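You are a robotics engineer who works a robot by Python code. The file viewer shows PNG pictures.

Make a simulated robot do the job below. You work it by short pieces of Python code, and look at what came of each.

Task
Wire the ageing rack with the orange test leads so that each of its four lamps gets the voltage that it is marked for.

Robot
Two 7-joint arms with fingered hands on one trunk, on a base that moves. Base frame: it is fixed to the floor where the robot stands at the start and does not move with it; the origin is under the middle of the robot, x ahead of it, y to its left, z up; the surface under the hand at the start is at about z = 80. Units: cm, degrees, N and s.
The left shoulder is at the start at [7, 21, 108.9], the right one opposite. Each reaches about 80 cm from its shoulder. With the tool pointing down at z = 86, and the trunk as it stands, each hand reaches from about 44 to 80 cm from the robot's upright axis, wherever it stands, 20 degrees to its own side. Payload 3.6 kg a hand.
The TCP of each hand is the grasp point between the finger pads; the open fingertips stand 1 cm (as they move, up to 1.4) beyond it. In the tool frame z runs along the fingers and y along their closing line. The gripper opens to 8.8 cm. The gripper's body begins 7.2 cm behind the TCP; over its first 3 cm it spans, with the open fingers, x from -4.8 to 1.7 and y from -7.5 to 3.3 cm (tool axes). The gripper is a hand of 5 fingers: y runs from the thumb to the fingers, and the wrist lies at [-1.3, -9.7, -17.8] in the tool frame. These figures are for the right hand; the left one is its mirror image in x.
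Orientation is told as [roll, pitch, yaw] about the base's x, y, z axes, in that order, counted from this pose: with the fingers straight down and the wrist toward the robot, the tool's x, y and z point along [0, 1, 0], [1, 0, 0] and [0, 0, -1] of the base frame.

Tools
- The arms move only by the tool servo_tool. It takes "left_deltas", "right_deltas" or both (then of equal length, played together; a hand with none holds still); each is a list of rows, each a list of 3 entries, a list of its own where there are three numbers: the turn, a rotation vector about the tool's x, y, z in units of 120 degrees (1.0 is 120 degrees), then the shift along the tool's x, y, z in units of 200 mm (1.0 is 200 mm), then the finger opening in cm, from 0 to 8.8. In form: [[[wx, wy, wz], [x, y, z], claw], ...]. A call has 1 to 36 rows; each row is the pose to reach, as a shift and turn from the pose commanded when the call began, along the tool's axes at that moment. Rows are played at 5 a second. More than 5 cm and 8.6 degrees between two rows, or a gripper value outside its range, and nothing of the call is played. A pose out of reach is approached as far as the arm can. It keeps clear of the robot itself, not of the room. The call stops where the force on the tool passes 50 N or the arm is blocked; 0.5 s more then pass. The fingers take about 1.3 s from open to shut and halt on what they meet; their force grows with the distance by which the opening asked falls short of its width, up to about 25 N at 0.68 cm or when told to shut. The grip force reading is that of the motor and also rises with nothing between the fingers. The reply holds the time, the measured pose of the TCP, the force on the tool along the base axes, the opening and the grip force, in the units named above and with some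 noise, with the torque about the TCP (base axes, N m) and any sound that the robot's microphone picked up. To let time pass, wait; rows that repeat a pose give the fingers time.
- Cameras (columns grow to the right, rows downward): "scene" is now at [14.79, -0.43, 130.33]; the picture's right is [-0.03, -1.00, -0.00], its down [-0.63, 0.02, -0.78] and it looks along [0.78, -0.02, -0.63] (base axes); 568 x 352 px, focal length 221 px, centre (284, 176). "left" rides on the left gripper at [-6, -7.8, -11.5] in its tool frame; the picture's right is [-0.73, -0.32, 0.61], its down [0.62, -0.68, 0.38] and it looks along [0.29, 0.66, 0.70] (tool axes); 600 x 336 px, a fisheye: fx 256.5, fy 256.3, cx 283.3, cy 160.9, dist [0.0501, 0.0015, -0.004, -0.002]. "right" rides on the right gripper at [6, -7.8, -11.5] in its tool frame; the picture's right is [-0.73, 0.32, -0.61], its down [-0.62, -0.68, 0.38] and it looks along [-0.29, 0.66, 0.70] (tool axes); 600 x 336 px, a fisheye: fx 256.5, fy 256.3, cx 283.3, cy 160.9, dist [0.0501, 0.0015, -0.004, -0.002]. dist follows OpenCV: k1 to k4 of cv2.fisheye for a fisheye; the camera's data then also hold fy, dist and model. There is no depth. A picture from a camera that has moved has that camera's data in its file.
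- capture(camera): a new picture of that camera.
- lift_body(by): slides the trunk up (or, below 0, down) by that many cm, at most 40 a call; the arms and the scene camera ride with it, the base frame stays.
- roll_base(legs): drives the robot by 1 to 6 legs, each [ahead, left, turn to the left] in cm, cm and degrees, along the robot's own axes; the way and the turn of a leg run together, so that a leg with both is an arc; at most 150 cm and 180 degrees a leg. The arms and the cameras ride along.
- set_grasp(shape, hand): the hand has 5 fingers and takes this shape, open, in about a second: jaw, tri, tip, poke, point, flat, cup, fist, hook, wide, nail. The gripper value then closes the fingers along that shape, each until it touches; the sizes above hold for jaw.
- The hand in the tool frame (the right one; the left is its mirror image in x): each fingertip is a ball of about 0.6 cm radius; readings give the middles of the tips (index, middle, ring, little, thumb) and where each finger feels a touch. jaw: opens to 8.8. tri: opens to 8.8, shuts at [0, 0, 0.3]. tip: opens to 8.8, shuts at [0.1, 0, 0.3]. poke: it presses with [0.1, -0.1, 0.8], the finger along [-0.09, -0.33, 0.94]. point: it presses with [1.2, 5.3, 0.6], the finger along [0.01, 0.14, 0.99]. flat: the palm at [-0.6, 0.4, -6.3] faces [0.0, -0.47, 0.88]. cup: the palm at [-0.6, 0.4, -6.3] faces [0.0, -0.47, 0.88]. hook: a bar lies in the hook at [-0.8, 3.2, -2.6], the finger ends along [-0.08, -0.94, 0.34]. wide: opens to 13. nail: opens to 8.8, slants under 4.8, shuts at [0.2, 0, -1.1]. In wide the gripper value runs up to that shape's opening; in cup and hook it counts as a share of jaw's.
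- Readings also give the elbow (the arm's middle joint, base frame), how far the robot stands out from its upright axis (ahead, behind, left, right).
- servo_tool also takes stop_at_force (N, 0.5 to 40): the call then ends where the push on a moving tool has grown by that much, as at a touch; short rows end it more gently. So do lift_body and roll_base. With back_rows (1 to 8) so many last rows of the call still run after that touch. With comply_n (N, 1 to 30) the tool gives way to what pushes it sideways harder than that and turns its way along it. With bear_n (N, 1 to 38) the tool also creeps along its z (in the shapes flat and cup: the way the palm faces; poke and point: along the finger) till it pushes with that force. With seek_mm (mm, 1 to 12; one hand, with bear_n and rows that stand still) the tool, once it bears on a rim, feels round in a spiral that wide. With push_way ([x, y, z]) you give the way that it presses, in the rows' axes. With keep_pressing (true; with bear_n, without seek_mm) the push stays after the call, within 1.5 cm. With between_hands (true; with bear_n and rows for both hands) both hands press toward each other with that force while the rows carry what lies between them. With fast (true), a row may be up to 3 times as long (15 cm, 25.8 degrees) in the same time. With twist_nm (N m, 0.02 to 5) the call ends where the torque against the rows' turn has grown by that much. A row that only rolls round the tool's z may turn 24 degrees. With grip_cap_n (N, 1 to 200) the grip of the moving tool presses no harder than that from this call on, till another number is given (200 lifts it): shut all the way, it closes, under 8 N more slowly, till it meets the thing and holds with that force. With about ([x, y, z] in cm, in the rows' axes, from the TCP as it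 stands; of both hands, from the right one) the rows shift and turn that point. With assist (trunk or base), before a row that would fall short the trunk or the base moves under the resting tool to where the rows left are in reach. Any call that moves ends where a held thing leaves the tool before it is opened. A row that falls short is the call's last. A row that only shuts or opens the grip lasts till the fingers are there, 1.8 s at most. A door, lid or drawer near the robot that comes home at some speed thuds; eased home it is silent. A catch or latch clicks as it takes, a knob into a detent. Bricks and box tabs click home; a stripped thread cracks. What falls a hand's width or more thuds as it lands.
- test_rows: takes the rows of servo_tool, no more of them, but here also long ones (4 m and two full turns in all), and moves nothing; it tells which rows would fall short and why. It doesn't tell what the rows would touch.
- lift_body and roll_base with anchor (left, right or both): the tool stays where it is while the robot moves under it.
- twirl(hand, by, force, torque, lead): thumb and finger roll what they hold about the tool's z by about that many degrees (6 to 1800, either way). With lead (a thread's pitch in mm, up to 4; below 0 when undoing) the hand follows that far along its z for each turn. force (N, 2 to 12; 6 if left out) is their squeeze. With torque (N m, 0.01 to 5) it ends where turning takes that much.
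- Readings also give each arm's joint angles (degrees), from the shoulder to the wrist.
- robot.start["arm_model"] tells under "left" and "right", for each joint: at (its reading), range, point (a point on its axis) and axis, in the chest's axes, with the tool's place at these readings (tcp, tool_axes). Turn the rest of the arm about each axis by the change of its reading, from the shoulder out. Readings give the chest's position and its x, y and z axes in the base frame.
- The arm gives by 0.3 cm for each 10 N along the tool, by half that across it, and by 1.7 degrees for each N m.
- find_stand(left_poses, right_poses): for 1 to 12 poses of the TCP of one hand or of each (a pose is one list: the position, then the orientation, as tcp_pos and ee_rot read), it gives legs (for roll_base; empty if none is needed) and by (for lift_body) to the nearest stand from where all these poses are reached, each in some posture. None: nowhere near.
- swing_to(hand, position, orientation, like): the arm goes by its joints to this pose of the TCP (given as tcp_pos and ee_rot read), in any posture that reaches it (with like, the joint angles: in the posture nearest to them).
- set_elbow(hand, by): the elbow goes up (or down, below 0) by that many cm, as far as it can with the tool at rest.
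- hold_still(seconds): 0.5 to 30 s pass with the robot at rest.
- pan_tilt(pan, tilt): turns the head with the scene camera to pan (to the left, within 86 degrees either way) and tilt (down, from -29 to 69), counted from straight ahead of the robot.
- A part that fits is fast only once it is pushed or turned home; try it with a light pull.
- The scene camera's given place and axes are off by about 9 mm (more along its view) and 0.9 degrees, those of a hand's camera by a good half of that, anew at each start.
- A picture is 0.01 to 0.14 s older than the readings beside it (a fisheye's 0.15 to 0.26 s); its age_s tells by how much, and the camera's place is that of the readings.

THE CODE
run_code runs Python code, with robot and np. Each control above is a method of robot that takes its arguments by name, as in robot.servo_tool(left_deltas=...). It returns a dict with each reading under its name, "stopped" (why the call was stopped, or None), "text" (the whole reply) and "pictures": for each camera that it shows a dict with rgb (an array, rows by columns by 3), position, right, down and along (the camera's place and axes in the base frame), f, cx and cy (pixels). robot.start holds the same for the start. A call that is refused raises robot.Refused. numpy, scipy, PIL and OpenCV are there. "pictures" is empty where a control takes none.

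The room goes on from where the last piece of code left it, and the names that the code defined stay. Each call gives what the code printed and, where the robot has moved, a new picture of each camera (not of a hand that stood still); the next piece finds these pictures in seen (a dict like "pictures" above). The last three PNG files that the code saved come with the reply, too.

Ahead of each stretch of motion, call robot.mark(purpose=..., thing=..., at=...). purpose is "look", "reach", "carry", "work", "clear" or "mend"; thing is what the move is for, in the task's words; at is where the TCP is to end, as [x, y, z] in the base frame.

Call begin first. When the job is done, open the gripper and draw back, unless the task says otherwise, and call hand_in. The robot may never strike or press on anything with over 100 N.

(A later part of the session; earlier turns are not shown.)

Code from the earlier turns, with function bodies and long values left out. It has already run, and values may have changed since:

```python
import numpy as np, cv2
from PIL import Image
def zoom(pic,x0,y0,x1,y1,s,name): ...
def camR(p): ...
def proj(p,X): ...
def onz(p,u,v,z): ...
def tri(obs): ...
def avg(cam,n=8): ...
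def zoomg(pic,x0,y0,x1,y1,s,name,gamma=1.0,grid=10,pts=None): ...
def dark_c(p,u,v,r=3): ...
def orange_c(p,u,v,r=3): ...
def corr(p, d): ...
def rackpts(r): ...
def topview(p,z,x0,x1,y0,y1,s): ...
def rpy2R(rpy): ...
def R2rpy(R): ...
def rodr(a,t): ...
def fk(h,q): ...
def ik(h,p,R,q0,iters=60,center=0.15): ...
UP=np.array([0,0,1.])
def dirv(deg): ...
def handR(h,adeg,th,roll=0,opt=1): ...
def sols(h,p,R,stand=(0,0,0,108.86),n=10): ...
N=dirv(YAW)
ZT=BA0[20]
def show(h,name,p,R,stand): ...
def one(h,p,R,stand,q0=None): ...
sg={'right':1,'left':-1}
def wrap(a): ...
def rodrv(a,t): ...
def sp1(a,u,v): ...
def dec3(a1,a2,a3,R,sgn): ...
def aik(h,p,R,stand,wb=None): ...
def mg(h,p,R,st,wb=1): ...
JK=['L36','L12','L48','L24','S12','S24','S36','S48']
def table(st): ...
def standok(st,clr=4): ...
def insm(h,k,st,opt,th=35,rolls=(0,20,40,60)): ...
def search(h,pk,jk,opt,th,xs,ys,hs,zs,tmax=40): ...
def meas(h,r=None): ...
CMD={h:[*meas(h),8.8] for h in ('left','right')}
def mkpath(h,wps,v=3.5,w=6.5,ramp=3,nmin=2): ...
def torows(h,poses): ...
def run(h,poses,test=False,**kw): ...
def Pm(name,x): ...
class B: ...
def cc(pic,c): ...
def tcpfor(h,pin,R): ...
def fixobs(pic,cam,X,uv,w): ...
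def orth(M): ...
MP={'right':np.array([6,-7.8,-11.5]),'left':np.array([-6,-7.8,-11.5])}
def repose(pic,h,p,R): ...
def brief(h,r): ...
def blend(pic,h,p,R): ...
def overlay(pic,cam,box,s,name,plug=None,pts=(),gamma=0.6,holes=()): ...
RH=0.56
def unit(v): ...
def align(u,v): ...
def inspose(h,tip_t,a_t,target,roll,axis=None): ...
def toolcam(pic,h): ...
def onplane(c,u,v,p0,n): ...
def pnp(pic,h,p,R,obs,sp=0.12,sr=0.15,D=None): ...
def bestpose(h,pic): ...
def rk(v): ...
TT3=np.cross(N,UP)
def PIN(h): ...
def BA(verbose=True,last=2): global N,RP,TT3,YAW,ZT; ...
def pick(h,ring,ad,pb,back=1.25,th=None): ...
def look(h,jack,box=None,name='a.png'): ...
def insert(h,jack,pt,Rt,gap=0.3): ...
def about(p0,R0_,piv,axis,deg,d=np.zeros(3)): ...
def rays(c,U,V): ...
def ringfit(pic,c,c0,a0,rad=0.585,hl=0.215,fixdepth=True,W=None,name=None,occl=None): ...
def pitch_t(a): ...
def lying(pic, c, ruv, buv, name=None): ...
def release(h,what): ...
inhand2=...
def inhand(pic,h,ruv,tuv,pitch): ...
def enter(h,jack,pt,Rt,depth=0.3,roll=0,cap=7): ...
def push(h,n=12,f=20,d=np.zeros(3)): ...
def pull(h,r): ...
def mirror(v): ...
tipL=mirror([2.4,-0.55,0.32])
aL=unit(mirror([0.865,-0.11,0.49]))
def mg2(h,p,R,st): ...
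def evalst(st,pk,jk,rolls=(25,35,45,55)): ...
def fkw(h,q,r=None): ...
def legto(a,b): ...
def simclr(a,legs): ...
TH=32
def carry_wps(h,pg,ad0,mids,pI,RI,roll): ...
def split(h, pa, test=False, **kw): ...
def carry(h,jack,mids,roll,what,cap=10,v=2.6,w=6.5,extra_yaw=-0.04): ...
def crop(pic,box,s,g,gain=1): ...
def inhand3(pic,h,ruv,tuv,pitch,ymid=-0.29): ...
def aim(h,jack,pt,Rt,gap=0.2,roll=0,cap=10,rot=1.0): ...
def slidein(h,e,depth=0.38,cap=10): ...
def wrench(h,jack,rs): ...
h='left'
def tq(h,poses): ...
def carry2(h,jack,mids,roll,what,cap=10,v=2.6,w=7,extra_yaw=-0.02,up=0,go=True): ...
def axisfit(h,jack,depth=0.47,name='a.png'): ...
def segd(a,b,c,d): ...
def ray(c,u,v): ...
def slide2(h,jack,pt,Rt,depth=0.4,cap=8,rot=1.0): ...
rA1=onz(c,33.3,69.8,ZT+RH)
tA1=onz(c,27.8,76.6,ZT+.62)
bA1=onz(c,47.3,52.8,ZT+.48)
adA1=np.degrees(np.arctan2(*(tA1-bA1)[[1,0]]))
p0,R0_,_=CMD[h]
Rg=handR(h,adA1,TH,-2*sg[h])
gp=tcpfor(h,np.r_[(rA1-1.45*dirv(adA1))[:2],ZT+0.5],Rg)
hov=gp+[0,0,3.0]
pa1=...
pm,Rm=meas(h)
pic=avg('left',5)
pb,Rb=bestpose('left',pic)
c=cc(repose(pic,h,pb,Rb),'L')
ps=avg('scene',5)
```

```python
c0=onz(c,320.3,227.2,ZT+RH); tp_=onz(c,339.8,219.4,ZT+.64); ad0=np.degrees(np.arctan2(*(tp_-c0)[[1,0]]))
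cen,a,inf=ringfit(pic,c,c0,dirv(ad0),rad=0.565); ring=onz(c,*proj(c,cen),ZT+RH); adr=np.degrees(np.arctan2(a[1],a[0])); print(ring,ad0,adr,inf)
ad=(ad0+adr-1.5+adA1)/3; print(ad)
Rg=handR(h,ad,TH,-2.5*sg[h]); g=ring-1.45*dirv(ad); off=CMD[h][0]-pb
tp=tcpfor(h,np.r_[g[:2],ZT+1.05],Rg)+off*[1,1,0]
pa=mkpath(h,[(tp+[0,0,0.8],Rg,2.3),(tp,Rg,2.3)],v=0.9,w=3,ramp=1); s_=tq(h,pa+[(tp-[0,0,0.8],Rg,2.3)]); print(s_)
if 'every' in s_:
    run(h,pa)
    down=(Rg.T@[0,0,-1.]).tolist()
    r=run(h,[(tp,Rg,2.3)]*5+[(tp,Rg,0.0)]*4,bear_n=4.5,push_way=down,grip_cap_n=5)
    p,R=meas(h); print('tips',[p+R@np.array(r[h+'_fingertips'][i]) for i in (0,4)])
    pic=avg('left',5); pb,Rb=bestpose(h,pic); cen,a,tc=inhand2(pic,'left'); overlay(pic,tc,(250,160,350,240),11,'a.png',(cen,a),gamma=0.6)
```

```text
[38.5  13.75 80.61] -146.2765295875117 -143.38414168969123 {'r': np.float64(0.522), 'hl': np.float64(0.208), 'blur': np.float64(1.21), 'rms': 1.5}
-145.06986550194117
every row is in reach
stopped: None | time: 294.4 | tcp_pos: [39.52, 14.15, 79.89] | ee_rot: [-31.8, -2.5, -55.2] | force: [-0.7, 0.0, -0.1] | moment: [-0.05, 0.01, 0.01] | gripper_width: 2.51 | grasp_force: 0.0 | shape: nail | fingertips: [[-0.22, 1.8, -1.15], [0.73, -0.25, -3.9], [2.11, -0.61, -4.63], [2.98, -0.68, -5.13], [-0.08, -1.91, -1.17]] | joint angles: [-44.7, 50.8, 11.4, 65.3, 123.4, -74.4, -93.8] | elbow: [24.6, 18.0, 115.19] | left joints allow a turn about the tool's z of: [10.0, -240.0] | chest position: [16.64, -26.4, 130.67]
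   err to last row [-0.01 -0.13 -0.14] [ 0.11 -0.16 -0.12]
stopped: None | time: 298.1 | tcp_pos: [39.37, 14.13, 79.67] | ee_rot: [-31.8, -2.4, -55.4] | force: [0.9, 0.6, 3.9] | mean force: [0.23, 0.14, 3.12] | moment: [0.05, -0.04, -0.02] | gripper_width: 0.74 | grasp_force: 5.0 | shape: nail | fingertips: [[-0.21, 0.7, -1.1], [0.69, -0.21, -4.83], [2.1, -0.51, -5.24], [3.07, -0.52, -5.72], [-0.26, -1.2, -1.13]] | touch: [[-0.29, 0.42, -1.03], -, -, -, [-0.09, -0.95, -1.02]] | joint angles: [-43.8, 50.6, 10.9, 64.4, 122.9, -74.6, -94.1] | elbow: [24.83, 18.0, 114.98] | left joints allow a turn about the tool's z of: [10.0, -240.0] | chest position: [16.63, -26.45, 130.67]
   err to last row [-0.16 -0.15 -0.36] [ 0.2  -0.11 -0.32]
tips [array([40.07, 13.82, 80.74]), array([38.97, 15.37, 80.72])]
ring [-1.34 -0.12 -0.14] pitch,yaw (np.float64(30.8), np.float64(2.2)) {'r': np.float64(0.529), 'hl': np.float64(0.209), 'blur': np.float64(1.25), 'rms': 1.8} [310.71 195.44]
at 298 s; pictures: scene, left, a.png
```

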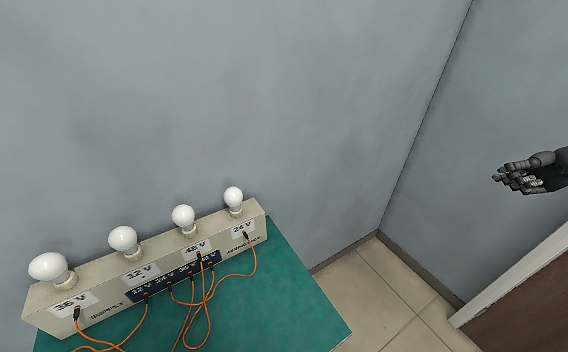

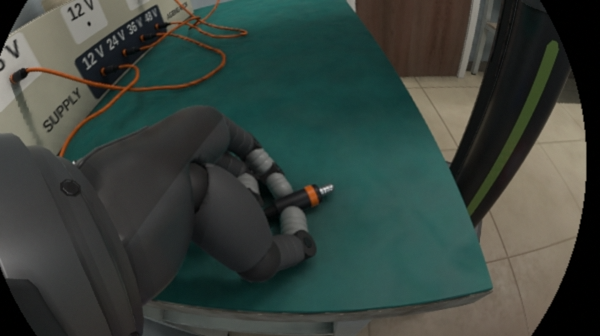

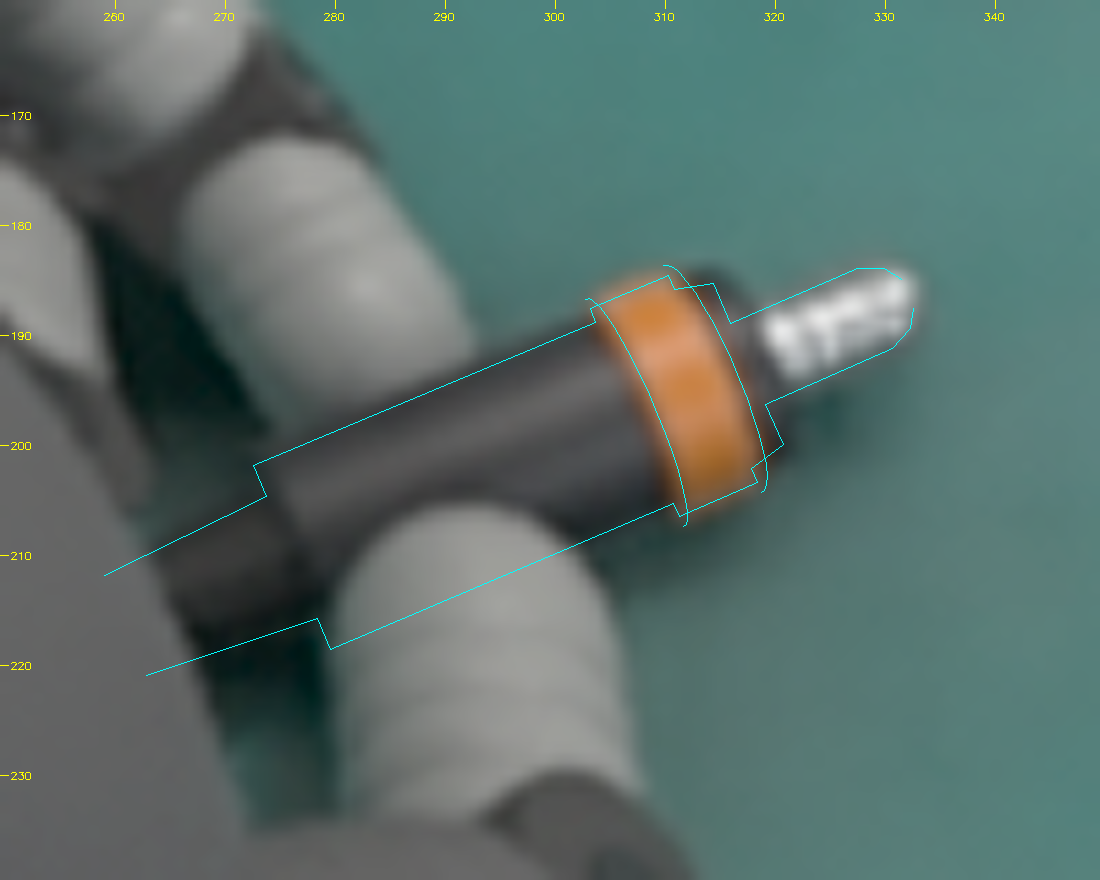

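```python
ring_t,a_t,tip_t=inhand3(pic,h,(310.7,195.4),(333.5,185.8),31.5,ymid=-0.22)
print('world',pb+Rb@ring_t,pb+Rb@tip_t)
r=carry2(h,'L12',[((44.5,9,86.5),-110,22),((53.5,1.5,90.5),-58,48),((63,-3.5,90.5),-8,62)],64,'12 V lead, lamp plug',w=7.3,cap=8,extra_yaw=-0.12)
if r:
    pic,pb,Rb=look(h,'L12')
    cen,a,tc=inhand2(pic,h)
    zoomg(pic,295,165,365,215,16,'b.png',0.7)
    ps=avg('scene',8); zoomg(ps,130,265,160,295,30,'c.png',0.9,5,None)
```

```text
dz 0.02 pinch [-0.24 -0.22 -0.93] ring [-1.37 -0.18 -0.24] a (np.float64(31.5), np.float64(1.8)) len 1.42
world [38.38 13.71 80.54] [37.24 12.87 80.54]
29 rows: every row is in reach
left fingertips at the last pose, as now bent (base frame): [[70.9, -2.1, 89.6], [67.8, -0.9, 91.8], [66.6, -1.7, 92.0], [65.6, -2.1, 92.0], [71.2, -2.8, 91.3]]
stopped: None | time: 304.3 | tcp_pos: [69.38, -3.89, 89.67] | ee_rot: [-21.7, 63.6, 113.9] | force: [0.1, -1.6, 0.2] | moment: [0.0, 0.02, 0.03] | gripper_width: 0.45 | grasp_force: 3.0 | shape: nail | fingertips: [[-0.29, 0.79, -1.02], [0.72, -0.25, -4.72], [2.08, -0.53, -5.27], [3.14, -0.59, -5.7], [-0.06, -1.19, -1.21]] | touch: [[-0.2, 0.33, -0.9], -, -, -, [-0.14, -0.66, -0.96]] | joint angles: [-15.7, 31.7, 10.9, 108.3, 40.2, -66.5, 146.8] | elbow: [29.85, 8.98, 105.08] | left joints allow a turn about the tool's z of: [360.0, -60.0] | chest position: [16.92, -26.41, 130.74]
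   err to last row [ 0.13 -0.05 -0.17] [-0.12 -0.22 -0.36]
pred {'L12': [347.0, 183.8], 'L48': [362.1, 323.8], 'S12': [308.0, 121.2], 'S24': [322.4, 190.2], 'S36': [332.4, 243.1], 'S48': [339.3, 282.2]}
tip-hole [-0.73  0.   -0.24]
ring [-1.31 -0.49 -0.25] pitch,yaw (np.float64(27.2), np.float64(-7.4)) {'r': np.float64(0.529), 'hl': np.float64(0.205), 'blur': np.float64(1.25), 'rms': 4.1} [311.94 200.33]
at 304 s; pictures: scene, left, a.png, b.png, c.png
```

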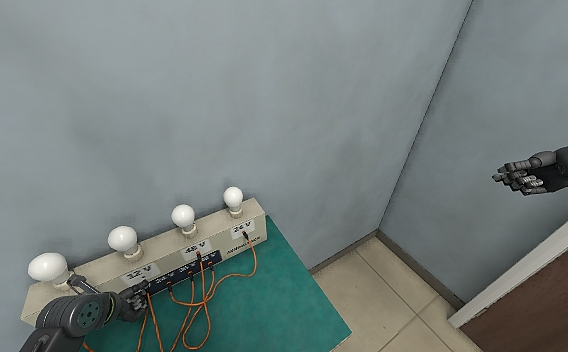

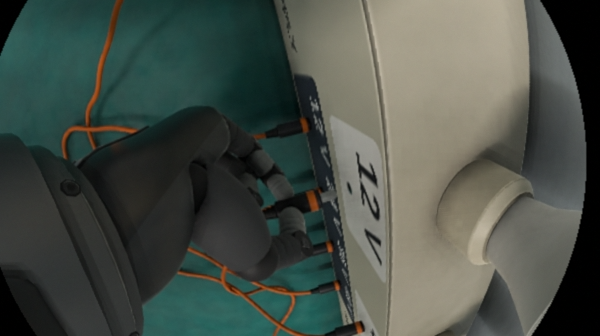

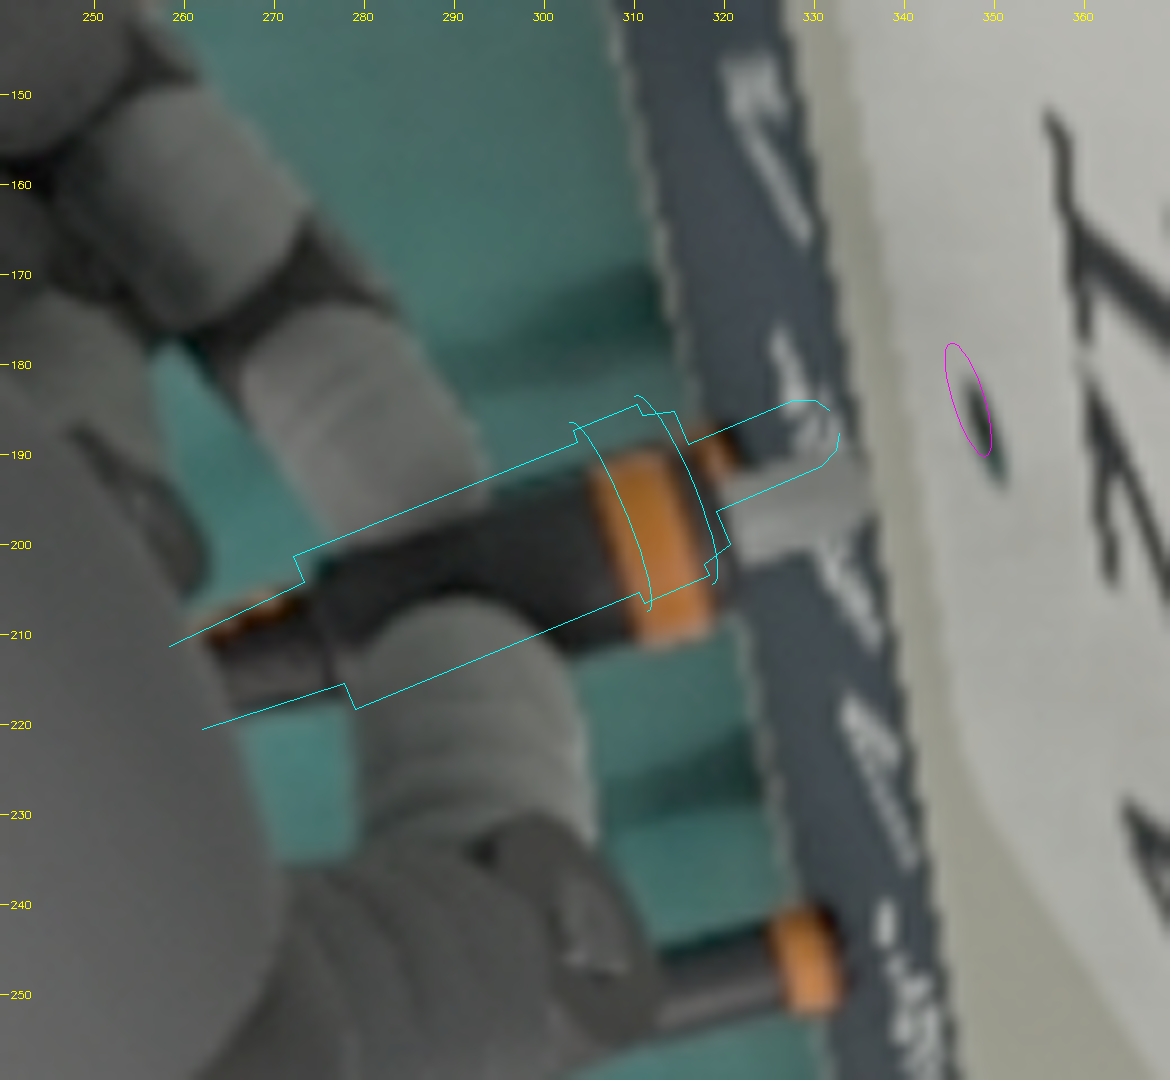

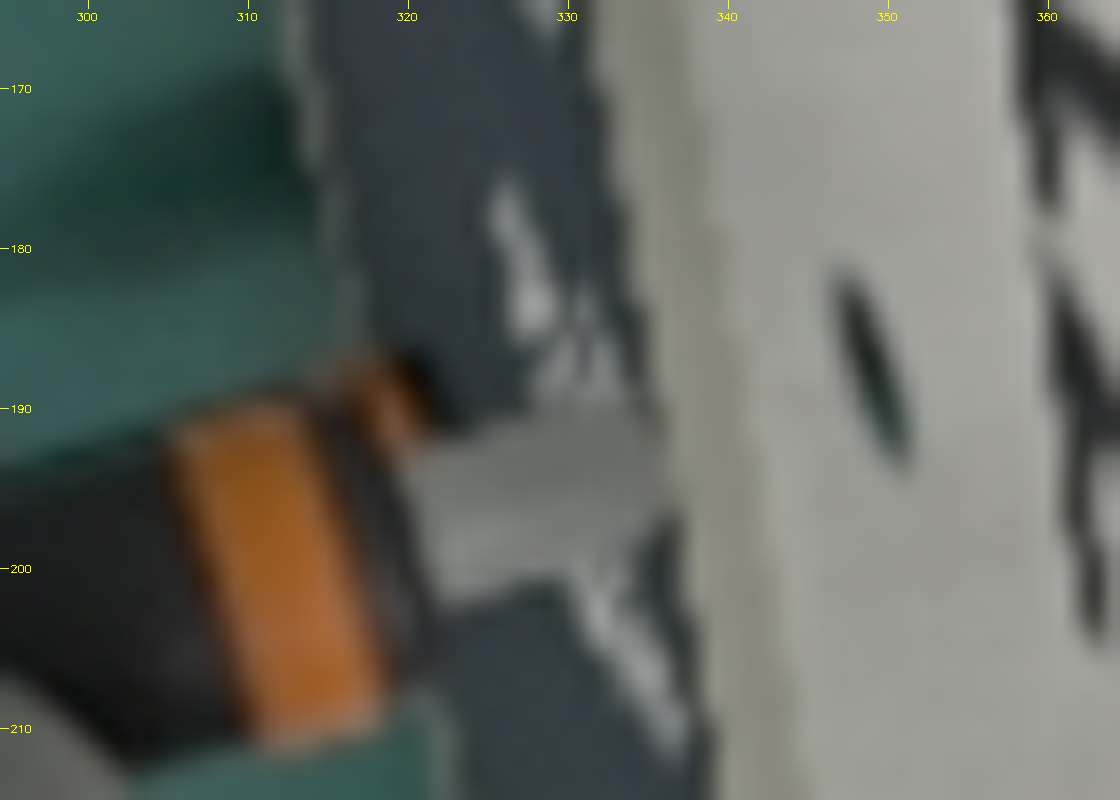

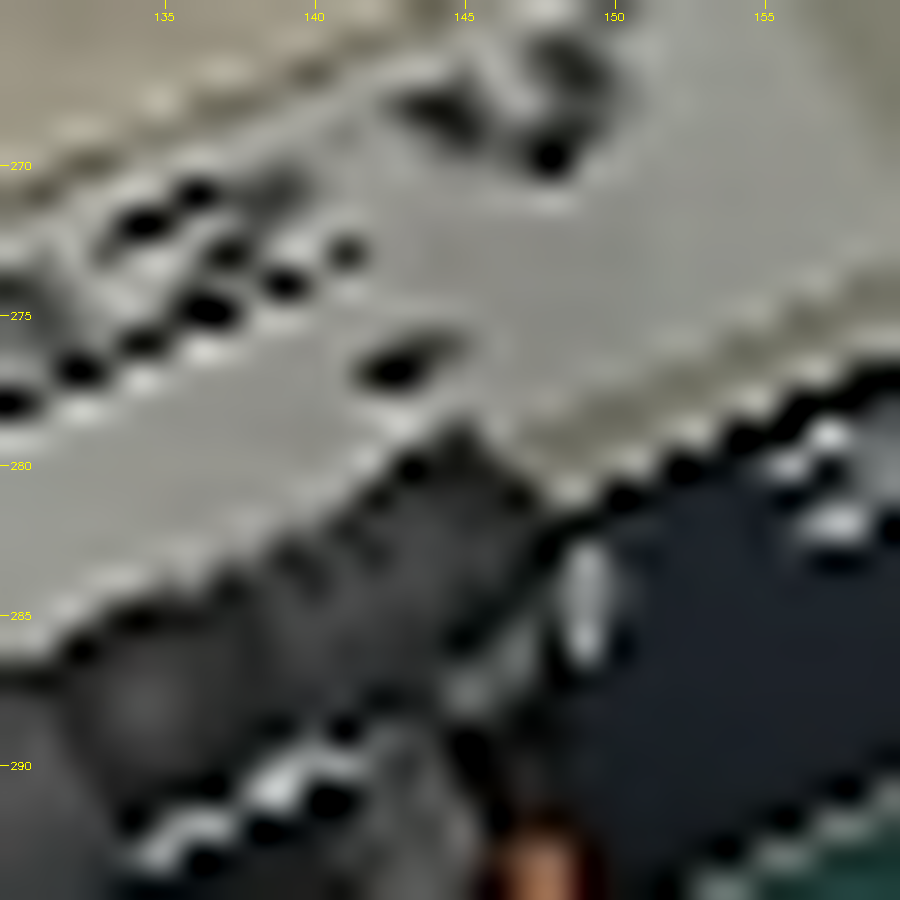

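```python
DD=dict(B.D); 
for k in JK: DD['r'+k]=B.D[k]-0.45*N
def obs12(pic,pb,Rb,hole):
    c=cc(repose(pic,h,pb,Rb),'L'); o={'L12':(*hole,0.3)}; dd=np.array(hole)-proj(c,B.D['L12'])
    for k in ('rS12','rS36','rS48','rL48'):
        q=proj(c,DD[k])+0.6*dd
        if q[1]<325:
            u,v=orange_c(pic,*q,7); o[k]=(u,v,0.8); print(k,q.round(1),round(u,1),round(v,1))
    return o
o=obs12(pic,pb,Rb,dark_c(pic,349,187.3,7)); print(o['L12'])
pt,Rt=pnp(pic,h,pb,Rb,o,sp=0.15,D=DD)
ring_t,a_t,tip_t=inhand3(pic,h,(311.9,200.3),(336.4,193.7),29,ymid=-0.16)
print('tip-hole',rk(pt+Rt@tip_t-B.D['L12']),'axis',rk(Rt@a_t))
```

```text
rS12 [303.8 124.9] 304.1 124.6
rS36 [329.4 246.7] 329.2 247.0
rS48 [336.8 285.7] 336.6 285.9
(np.float64(348.97291788002326), np.float64(187.52873835177635), 0.3)
pnp dp [-0.05  0.13 -0.2 ] dr [0.03 0.03 0.02] res [ 0.02 -0.11 -0.25  0.43  0.02 -0.37 -0.16 -0.49]
dz 0.31 pinch [-0.1  -0.16 -0.68] ring [-1.24 -0.36 -0.05] a (np.float64(29.0), np.float64(-8.9)) len 1.42
tip-hole [-0.75  0.21 -0.11] axis [ 1.   -0.01  0.08]
at 304 s; pictures: none, as the robot has not moved
```

```python
ring_t,a_t,tip_t=inhand3(pic,h,(311.9,200.3),(336.4,193.7),29,ymid=-0.18)
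r=aim(h,'L12',pt,Rt,gap=0.22,cap=8)
pic,pb,Rb=look(h,'L12')
cen,a,tc=inhand2(pic,h)
zoomg(pic,295,170,365,220,16,'b.png',0.7)
```

```text
dz 0.28 pinch [-0.12 -0.18 -0.71] ring [-1.25 -0.38 -0.08] a (np.float64(29.0), np.float64(-8.9)) len 1.42
tip-hole [-0.76  0.19 -0.08] axis [ 1.   -0.01  0.08]
stopped: None | time: 305.1 | tcp_pos: [69.86, -3.51, 89.96] | ee_rot: [-11.5, 62.5, 123.2] | force: [-0.6, -0.3, -0.2] | moment: [0.02, -0.01, 0.03] | gripper_width: 0.45 | grasp_force: 3.9 | shape: nail | fingertips: [[-0.29, 0.79, -1.02], [0.72, -0.25, -4.72], [2.08, -0.53, -5.27], [3.14, -0.59, -5.7], [-0.06, -1.19, -1.21]] | touch: [[-0.22, 0.28, -0.86], -, -, -, [-0.22, -0.7, -0.9]] | joint angles: [-12.5, 33.6, 10.8, 106.1, 44.2, -71.9, 147.4] | elbow: [31.35, 9.44, 105.2] | left joints allow a turn about the tool's z of: [360.0, -50.0] | chest position: [16.96, -26.4, 130.74]
   err to last row [ 0.18  0.02 -0.16] [-0.3  -0.21  0.23]
pred {'L12': [338.7, 189.5], 'L48': [356.8, 326.3], 'S12': [309.5, 123.3], 'S24': [323.6, 191.6], 'S36': [333.5, 244.0], 'S48': [340.2, 282.8]}
tip-hole [-0.2   0.13  0.16]
ring [-1.29 -0.48 -0.23] pitch,yaw (np.float64(27.9), np.float64(-6.2)) {'r': np.float64(0.52), 'hl': np.float64(0.206), 'blur': np.float64(1.2), 'rms': 2.4} [311.79 200.49]
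at 305 s; pictures: scene, left, a.png, b.png
```

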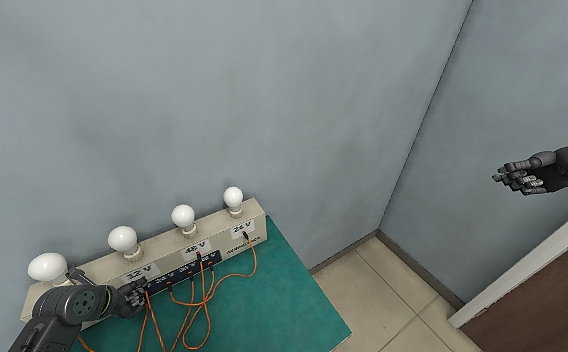

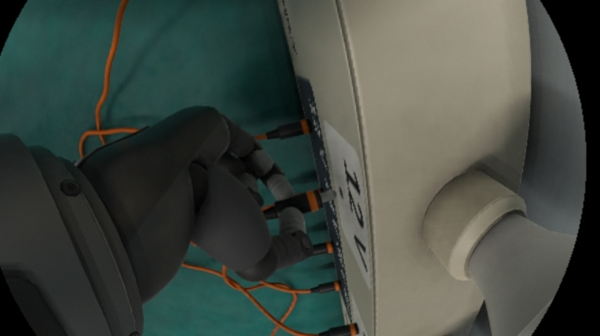

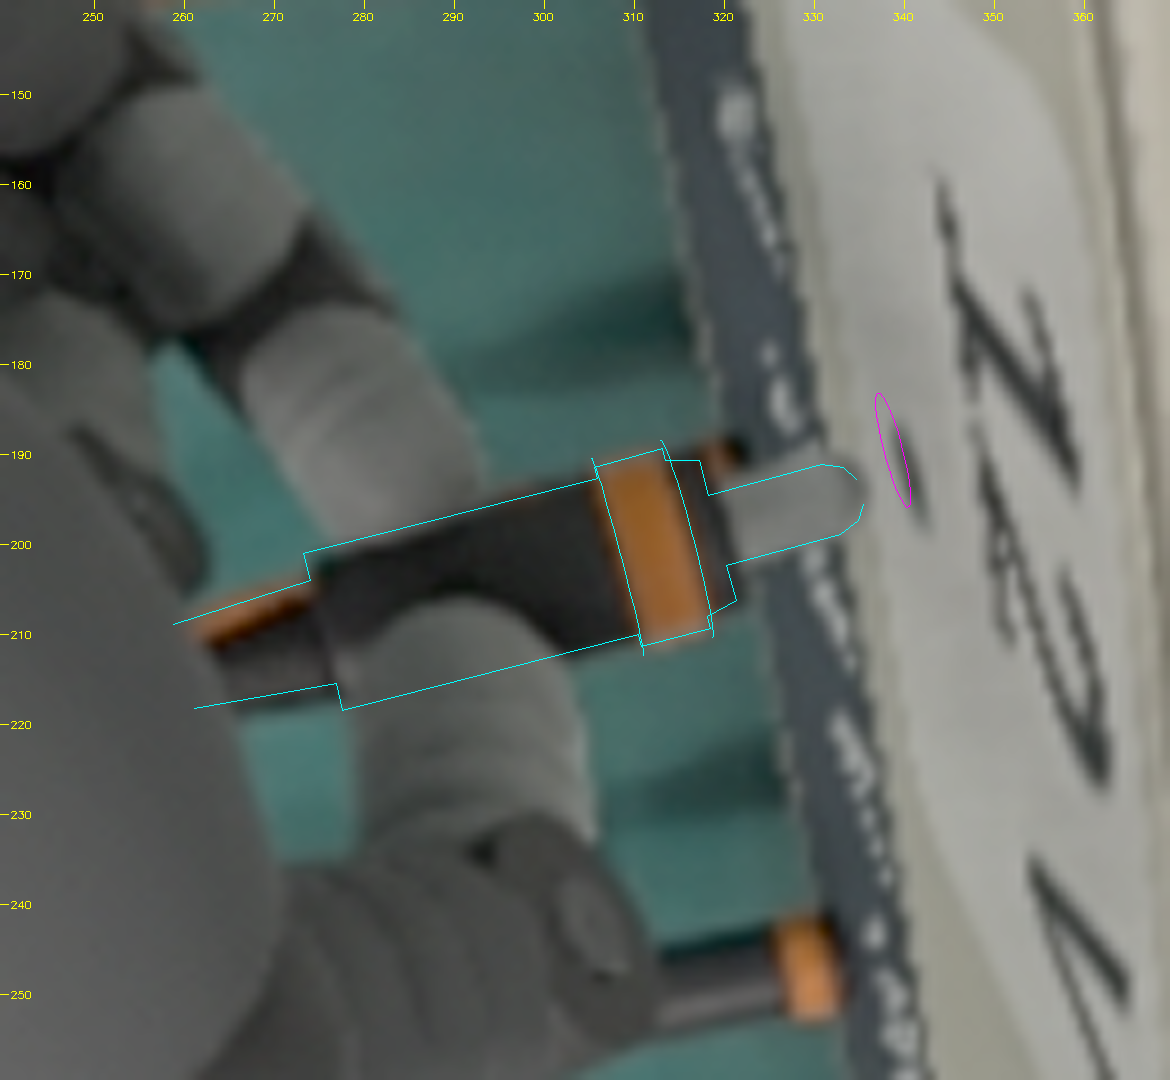

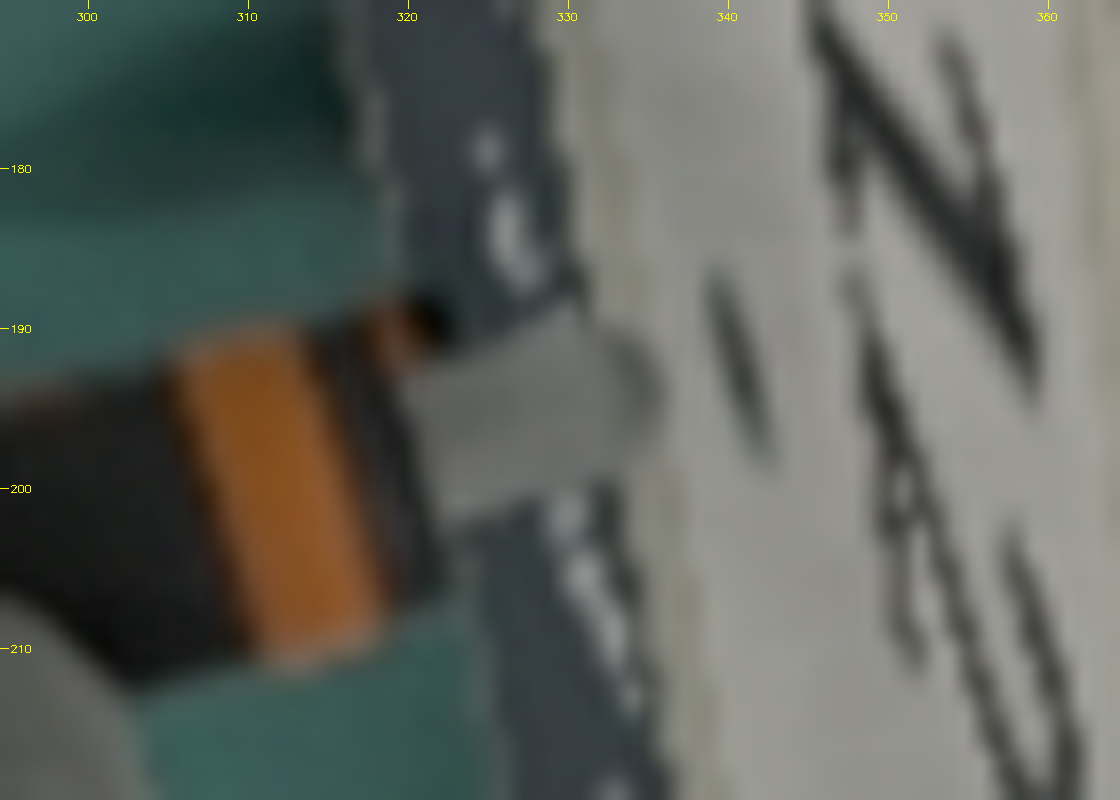

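```python
o=obs12(pic,pb,Rb,(340.9,192.5))
pt,Rt=pnp(pic,h,pb,Rb,o,sp=0.15,D=DD)
e=rk(pt+Rt@tip_t-B.D['L12']); print(e,rk(Rt@a_t))
robot.mark(purpose='work',thing='12 V lead, lamp plug',at=(CMD[h][0]+1.3*N).round(1).tolist())
p0,R0_,_=CMD[h]; d=-e[1]*TT3-e[2]*UP
r=run(h,[(p0+d,R0_,0)]+[(p0+d+u*(0.5-e[0])*N,R0_,0) for u in (0.2,0.5,0.75,1,1,1)],grip_cap_n=10)
wrench(h,'L12',[r])
a=axisfit(h,'L12',depth=0.3)
```

```text
rS12 [305.3 126.4] 304.5 126.2
rS36 [330.5 247. ] 329.4 247.8
rS48 [337.8 285.6] 336.6 286.3
pnp dp [-0.06  0.07 -0.24] dr [ 0.06 -0.07  0.1 ] res [-0.56  0.08  0.78  0.12  0.79 -0.66  0.61 -0.61]
[-0.24  0.05 -0.08] [ 1.   -0.01  0.  ]
stopped: None | time: 306.8 | tcp_pos: [70.35, -3.46, 89.97] | ee_rot: [-11.6, 62.3, 123.1] | force: [-3.8, -0.7, 1.0] | mean force: [-3.31, -0.97, 0.7] | moment: [0.04, -0.07, 0.06] | gripper_width: 0.42 | grasp_force: 9.8 | shape: nail | fingertips: [[-0.38, 0.76, -1.07], [0.64, -0.25, -4.88], [2.06, -0.37, -5.55], [3.1, -0.51, -5.84], [-0.06, -1.14, -1.2]] | touch: [[-0.16, 0.29, -0.66], -, -, -, [-0.43, -0.8, -0.63]] | joint angles: [-11.4, 33.8, 10.5, 104.9, 44.4, -72.0, 147.0] | elbow: [32.01, 9.5, 105.38] | left joints allow a turn about the tool's z of: [360.0, -60.0] | chest position: [16.68, -26.49, 130.82]
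   err to last row [-0.04 -0.15 -0.23] [-0.1  -0.14  0.22]
F [-3.44  0.19  0.7 ] M at mouth (about in,right,up) [1.8 5.  4.1] Ncm
axis [ 1.   -0.07  0.03] toward cam 3.5 deg, across 2.3 deg e2 [ 0.   -0.85 -0.53] {'r': np.float64(0.539), 'hl': np.float64(0.214), 'blur': np.float64(1.17), 'rms': 1.1} ring [-1.09  0.15  0.1 ]
tip [-2.44 -0.72 -0.47]
tip [-2.48  0.17  1.24]
at 307 s; pictures: scene, left, a.png
```

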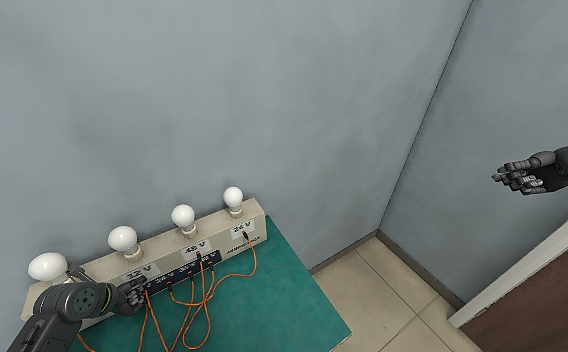

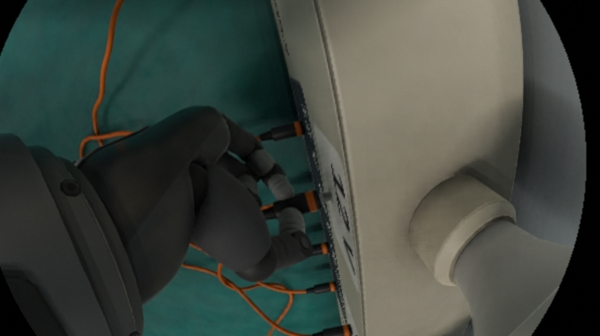

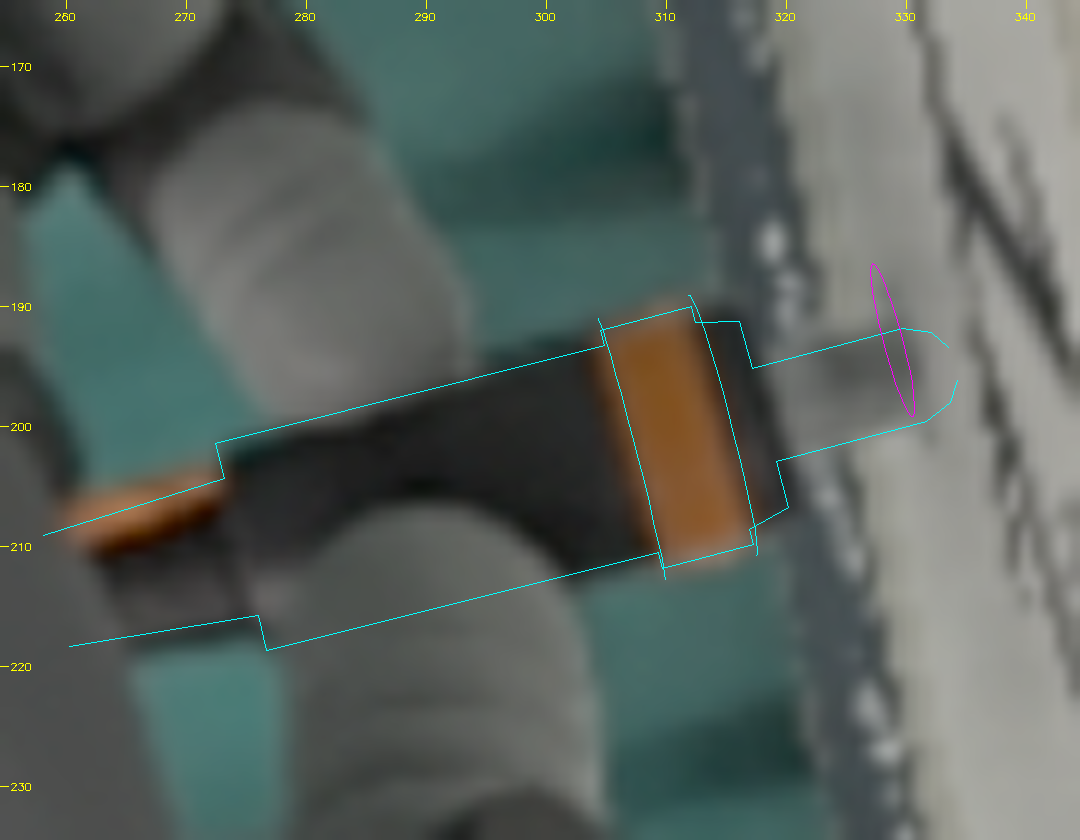

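```python
p0,R0_,_=CMD[h]; d=-0.08*TT3+0.1*UP+0.35*N
r=run(h,[(p0-0.06*TT3+0.08*UP+0.08*N,R0_,0)]+[(p0+d*u,R0_,0) for u in (0.75,1,1,1)],grip_cap_n=12)
print('snap' in r['text']); wrench(h,'L12',[r])
a=axisfit(h,'L12',depth=0.4)
```

```text
stopped: None | time: 308.1 | tcp_pos: [70.53, -3.16, 90.13] | ee_rot: [-11.5, 62.3, 123.0] | force: [-4.7, -1.2, 0.3] | mean force: [-4.55, -1.56, 1.27] | moment: [0.03, -0.07, 0.07] | gripper_width: 0.36 | grasp_force: 11.8 | shape: nail | fingertips: [[-0.34, 0.67, -0.99], [0.64, -0.25, -4.88], [2.06, -0.37, -5.55], [3.1, -0.51, -5.84], [-0.06, -1.14, -1.2]] | touch: [[-0.09, 0.46, -0.68], -, -, -, [-0.24, -0.61, -0.74]] | joint angles: [-11.0, 34.1, 10.7, 104.5, 44.8, -72.2, 146.7] | elbow: [32.0, 9.4, 105.2] | left joints allow a turn about the tool's z of: [360.0, -60.0] | chest position: [16.64, -26.5, 130.82]
   err to last row [-0.18 -0.01 -0.17] [-0.13 -0.1   0.03]
False
F [-4.79  0.48  1.27] M at mouth (about in,right,up) [0.7 4.2 5.9] Ncm
axis [ 1.   -0.01 -0.03] toward cam -1.2 deg, across 1.6 deg e2 [ 0.   -0.85 -0.53] {'r': np.float64(0.544), 'hl': np.float64(0.21), 'blur': np.float64(1.19), 'rms': 1.3} ring [-0.92  0.14  0.09]
tip [-2.11 -0.75 -0.26]
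tip [-2.17  0.02  1.41]
at 308 s; pictures: scene, a.png
```

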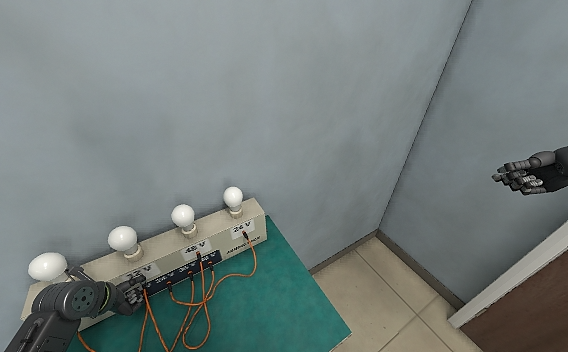

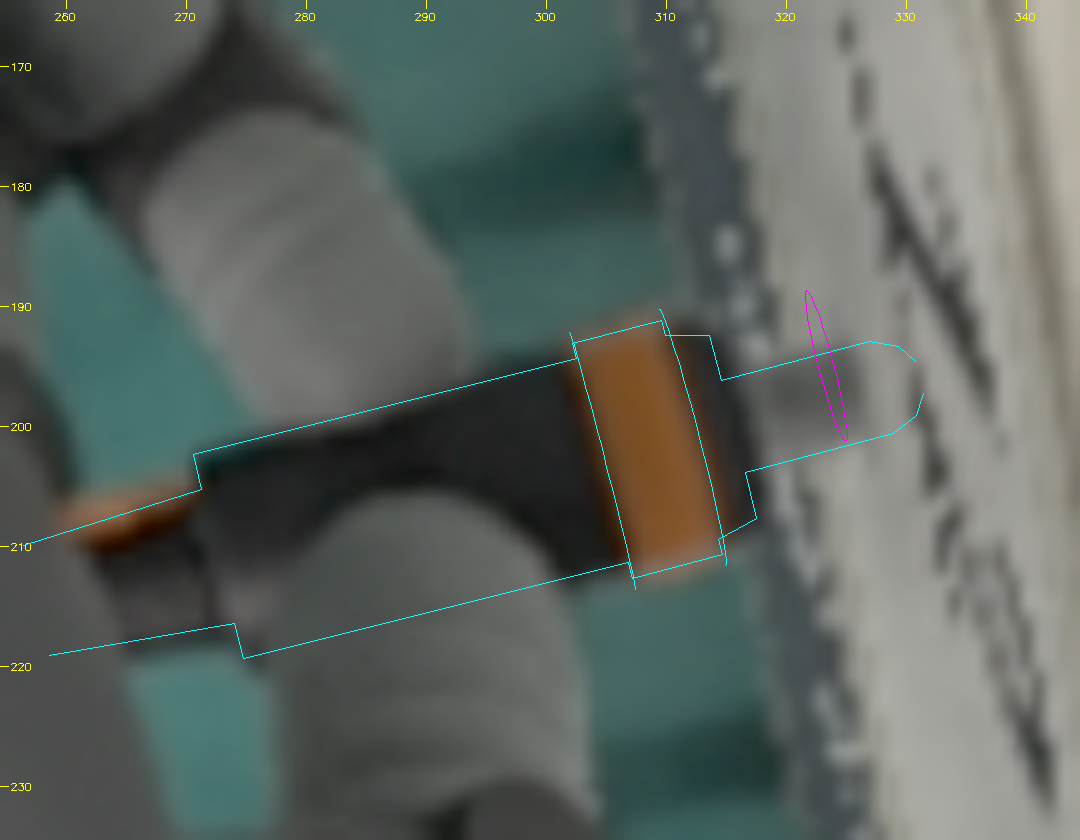

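```python
r=push(h,n=9,f=17,d=0.06*TT3-0.05*UP)
sn='snap' in r['text']; print(sn); wrench(h,'L12',[r])
if sn and r['left_touch'][0] is not None:
    Fx=-rk(np.array(r[h+'_force']))[0]; b=0.055*Fx+0.3; p0,R0_,_=CMD[h]
    r=run(h,[(p0-0.35*b*N,R0_,0),(p0-0.7*b*N,R0_,0)]+[(p0-b*N,R0_,0)]*3); print('pull',b,rk(np.array(r[h+'_mean force'])))
a=axisfit(h,'L12',depth=0.9 if sn else 0.5)
```

```text
stopped: None | time: 310.1 | tcp_pos: [71.19, -3.11, 90.14] | ee_rot: [-11.5, 62.3, 123.0] | force: [-11.0, -3.1, 0.8] | mean force: [-8.92, -2.56, 1.36] | moment: [0.02, -0.07, 0.01] | gripper_width: 0.26 | grasp_force: 25.5 | shape: nail | fingertips: [[-0.35, 0.72, -0.9], [0.64, -0.25, -4.88], [2.06, -0.37, -5.55], [3.1, -0.51, -5.84], [0.04, -1.04, -1.14]] | touch: [[-0.09, 0.39, -0.57], -, -, -, [-0.17, -0.75, -0.67]] | joint angles: [-9.3, 34.2, 10.1, 102.7, 45.0, -72.3, 146.1] | elbow: [32.85, 9.22, 105.43] | left joints allow a turn about the tool's z of: [360.0, -60.0] | chest position: [16.36, -26.62, 130.67] | heard: snap
   err to last row [ 0.47  0.1  -0.11] [-0.13 -0.1   0.03]
went [0.65 0.1  0.01] force [-11.42   0.5    0.8 ]
True
F [-9.27  0.45  1.36] M at mouth (about in,right,up) [-0.4  3.9 -3.3] Ncm
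stopped: None | time: 311.4 | tcp_pos: [70.98, -3.12, 90.26] | ee_rot: [-11.5, 62.2, 123.0] | force: [4.8, 0.0, 1.6] | mean force: [4.17, 0.19, 1.2] | moment: [0.01, -0.03, -0.06] | gripper_width: 0.15 | grasp_force: 25.1 | shape: nail | fingertips: [[-0.35, 0.72, -0.9], [0.64, -0.25, -4.88], [2.06, -0.37, -5.55], [3.1, -0.51, -5.84], [-0.18, -1.08, -1.06]] | touch: [[-0.12, 0.37, -0.68], -, -, -, [-0.32, -0.68, -0.48]] | joint angles: [-10.9, 36.7, 8.6, 104.1, 46.0, -70.5, 148.6] | elbow: [32.7, 10.18, 106.29] | left joints allow a turn about the tool's z of: [360.0, -60.0] | chest position: [16.9, -26.41, 130.72]
   err to last row [0.69 0.2  0.12] [0.08 0.05 0.  ]
pull 0.9279729756671149 [4.1  0.77 1.2 ]
axis [ 1.   -0.07 -0.05] toward cam -0.3 deg, across 4.8 deg e2 [-0.   -0.85 -0.53] {'r': np.float64(0.561), 'hl': np.float64(0.208), 'blur': np.float64(1.25), 'rms': 1.8} ring [-0.76  0.16  0.08]
tip [-1.96 -0.65 -0.33]
tip [-1.9   0.11  1.32]
at 311 s; pictures: scene, left, a.png
```

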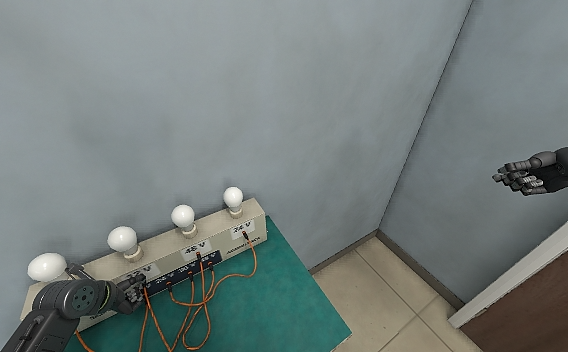

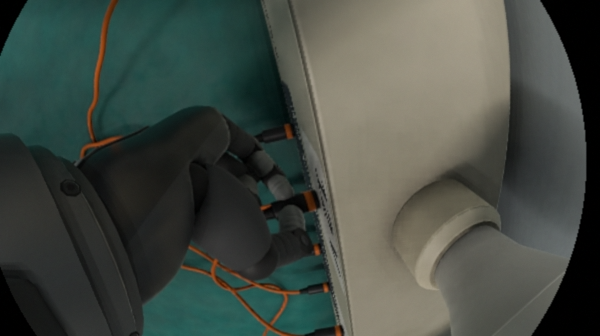

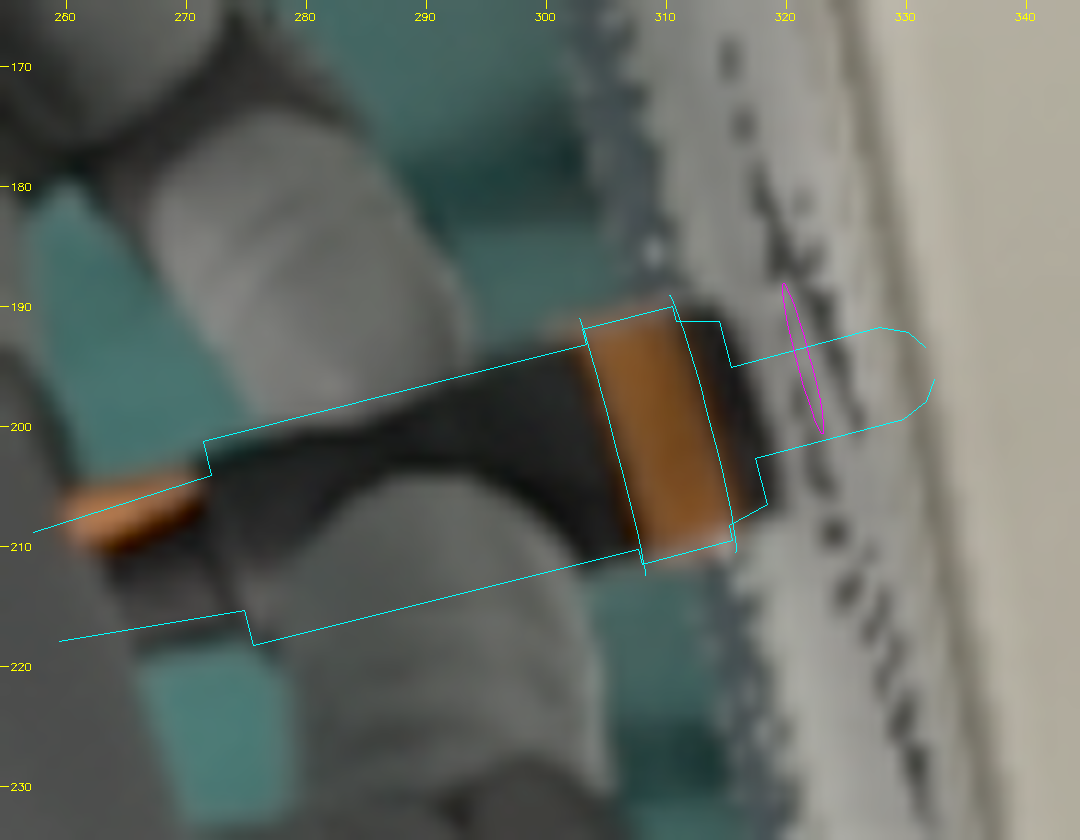

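```python
pm,Rm=meas(h); CMD[h][0]=pm.copy()
p0,R0_,_=CMD[h]
endp=np.array([52,10,104.])
for ad_,th_,ro_ in [(-25,55,40),(-35,55,35),(-45,50,30)]:
    w1=[(p0-1.7*N-2.6*TT3+1.2*UP,R0_,2.4),(np.array([63,-1,97.]),handR(h,0,40,56*sg[h]),2.6),(endp,handR(h,ad_,th_,ro_*sg[h]),4.0)]
    pa=[(p0+0.1*N,R0_,1.4),(p0+0.1*N,R0_,2.4),(p0+0.1*N,R0_,2.4)]+mkpath(h,w1,v=2.8,w=6,ramp=3)
    s_=tq(h,pa); print(len(pa),s_)
    if 'every' in s_: break
if 'every' in s_:
    robot.mark(purpose='clear',thing='12 V lead, lamp plug',at=endp.tolist())
    r=run(h,pa+pa[-1:])
    print(r['text'][-250:])
    pic=avg(h,6); ps=avg('scene',8)
    zoomg(ps,20,180,300,352,4.5,'a.png',0.7)
    zoomg(pic,0,0,600,336,2.4,'b.png',0.6,50)
```

```text
16 every row is in reach
stopped: None | time: 316.3 | tcp_pos: [51.77, 10.02, 104.02] | ee_rot: [-55.0, 40.2, 65.3] | force: [0.9, -0.1, -0.7] | moment: [0.01, 0.0, -0.02] | gripper_width: 3.95 | grasp_force: 0.0 | shape: nail | fingertips: [[-0.04, 2.64, -1.05], [0.67, -0.29, -3.95], [2.05, -0.63, -4.55], [3.06, -0.75, -5.15], [0.06, -2.66, -1.11]] | joint angles: [-52.8, 11.9, 62.9, 135.6, 69.3, -65.3, 87.0] | elbow: [9.65, 6.62, 111.97] | left joints allow a turn about the tool's z of: [140.0, -60.0] | chest position: [16.65, -26.49, 130.75]
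   err to last row [-0.23  0.02  0.02] [-0.18  0.08  0.3 ]
4.3, 9.7]
robot x, y, heading: [16.73, -26.67, -15.9]
stands out: [50.2, 26.7, 51.2, 59.0]
chest position: [16.65, -26.49, 130.75]
chest axes: [[0.9618, -0.2737, -0.0005], [0.2737, 0.9618, 0.0007], [0.0003, -0.0008, 1.0]]
head pan, tilt: [-1.7, 39.0]
at 316 s; pictures: scene, left, a.png, b.png
```

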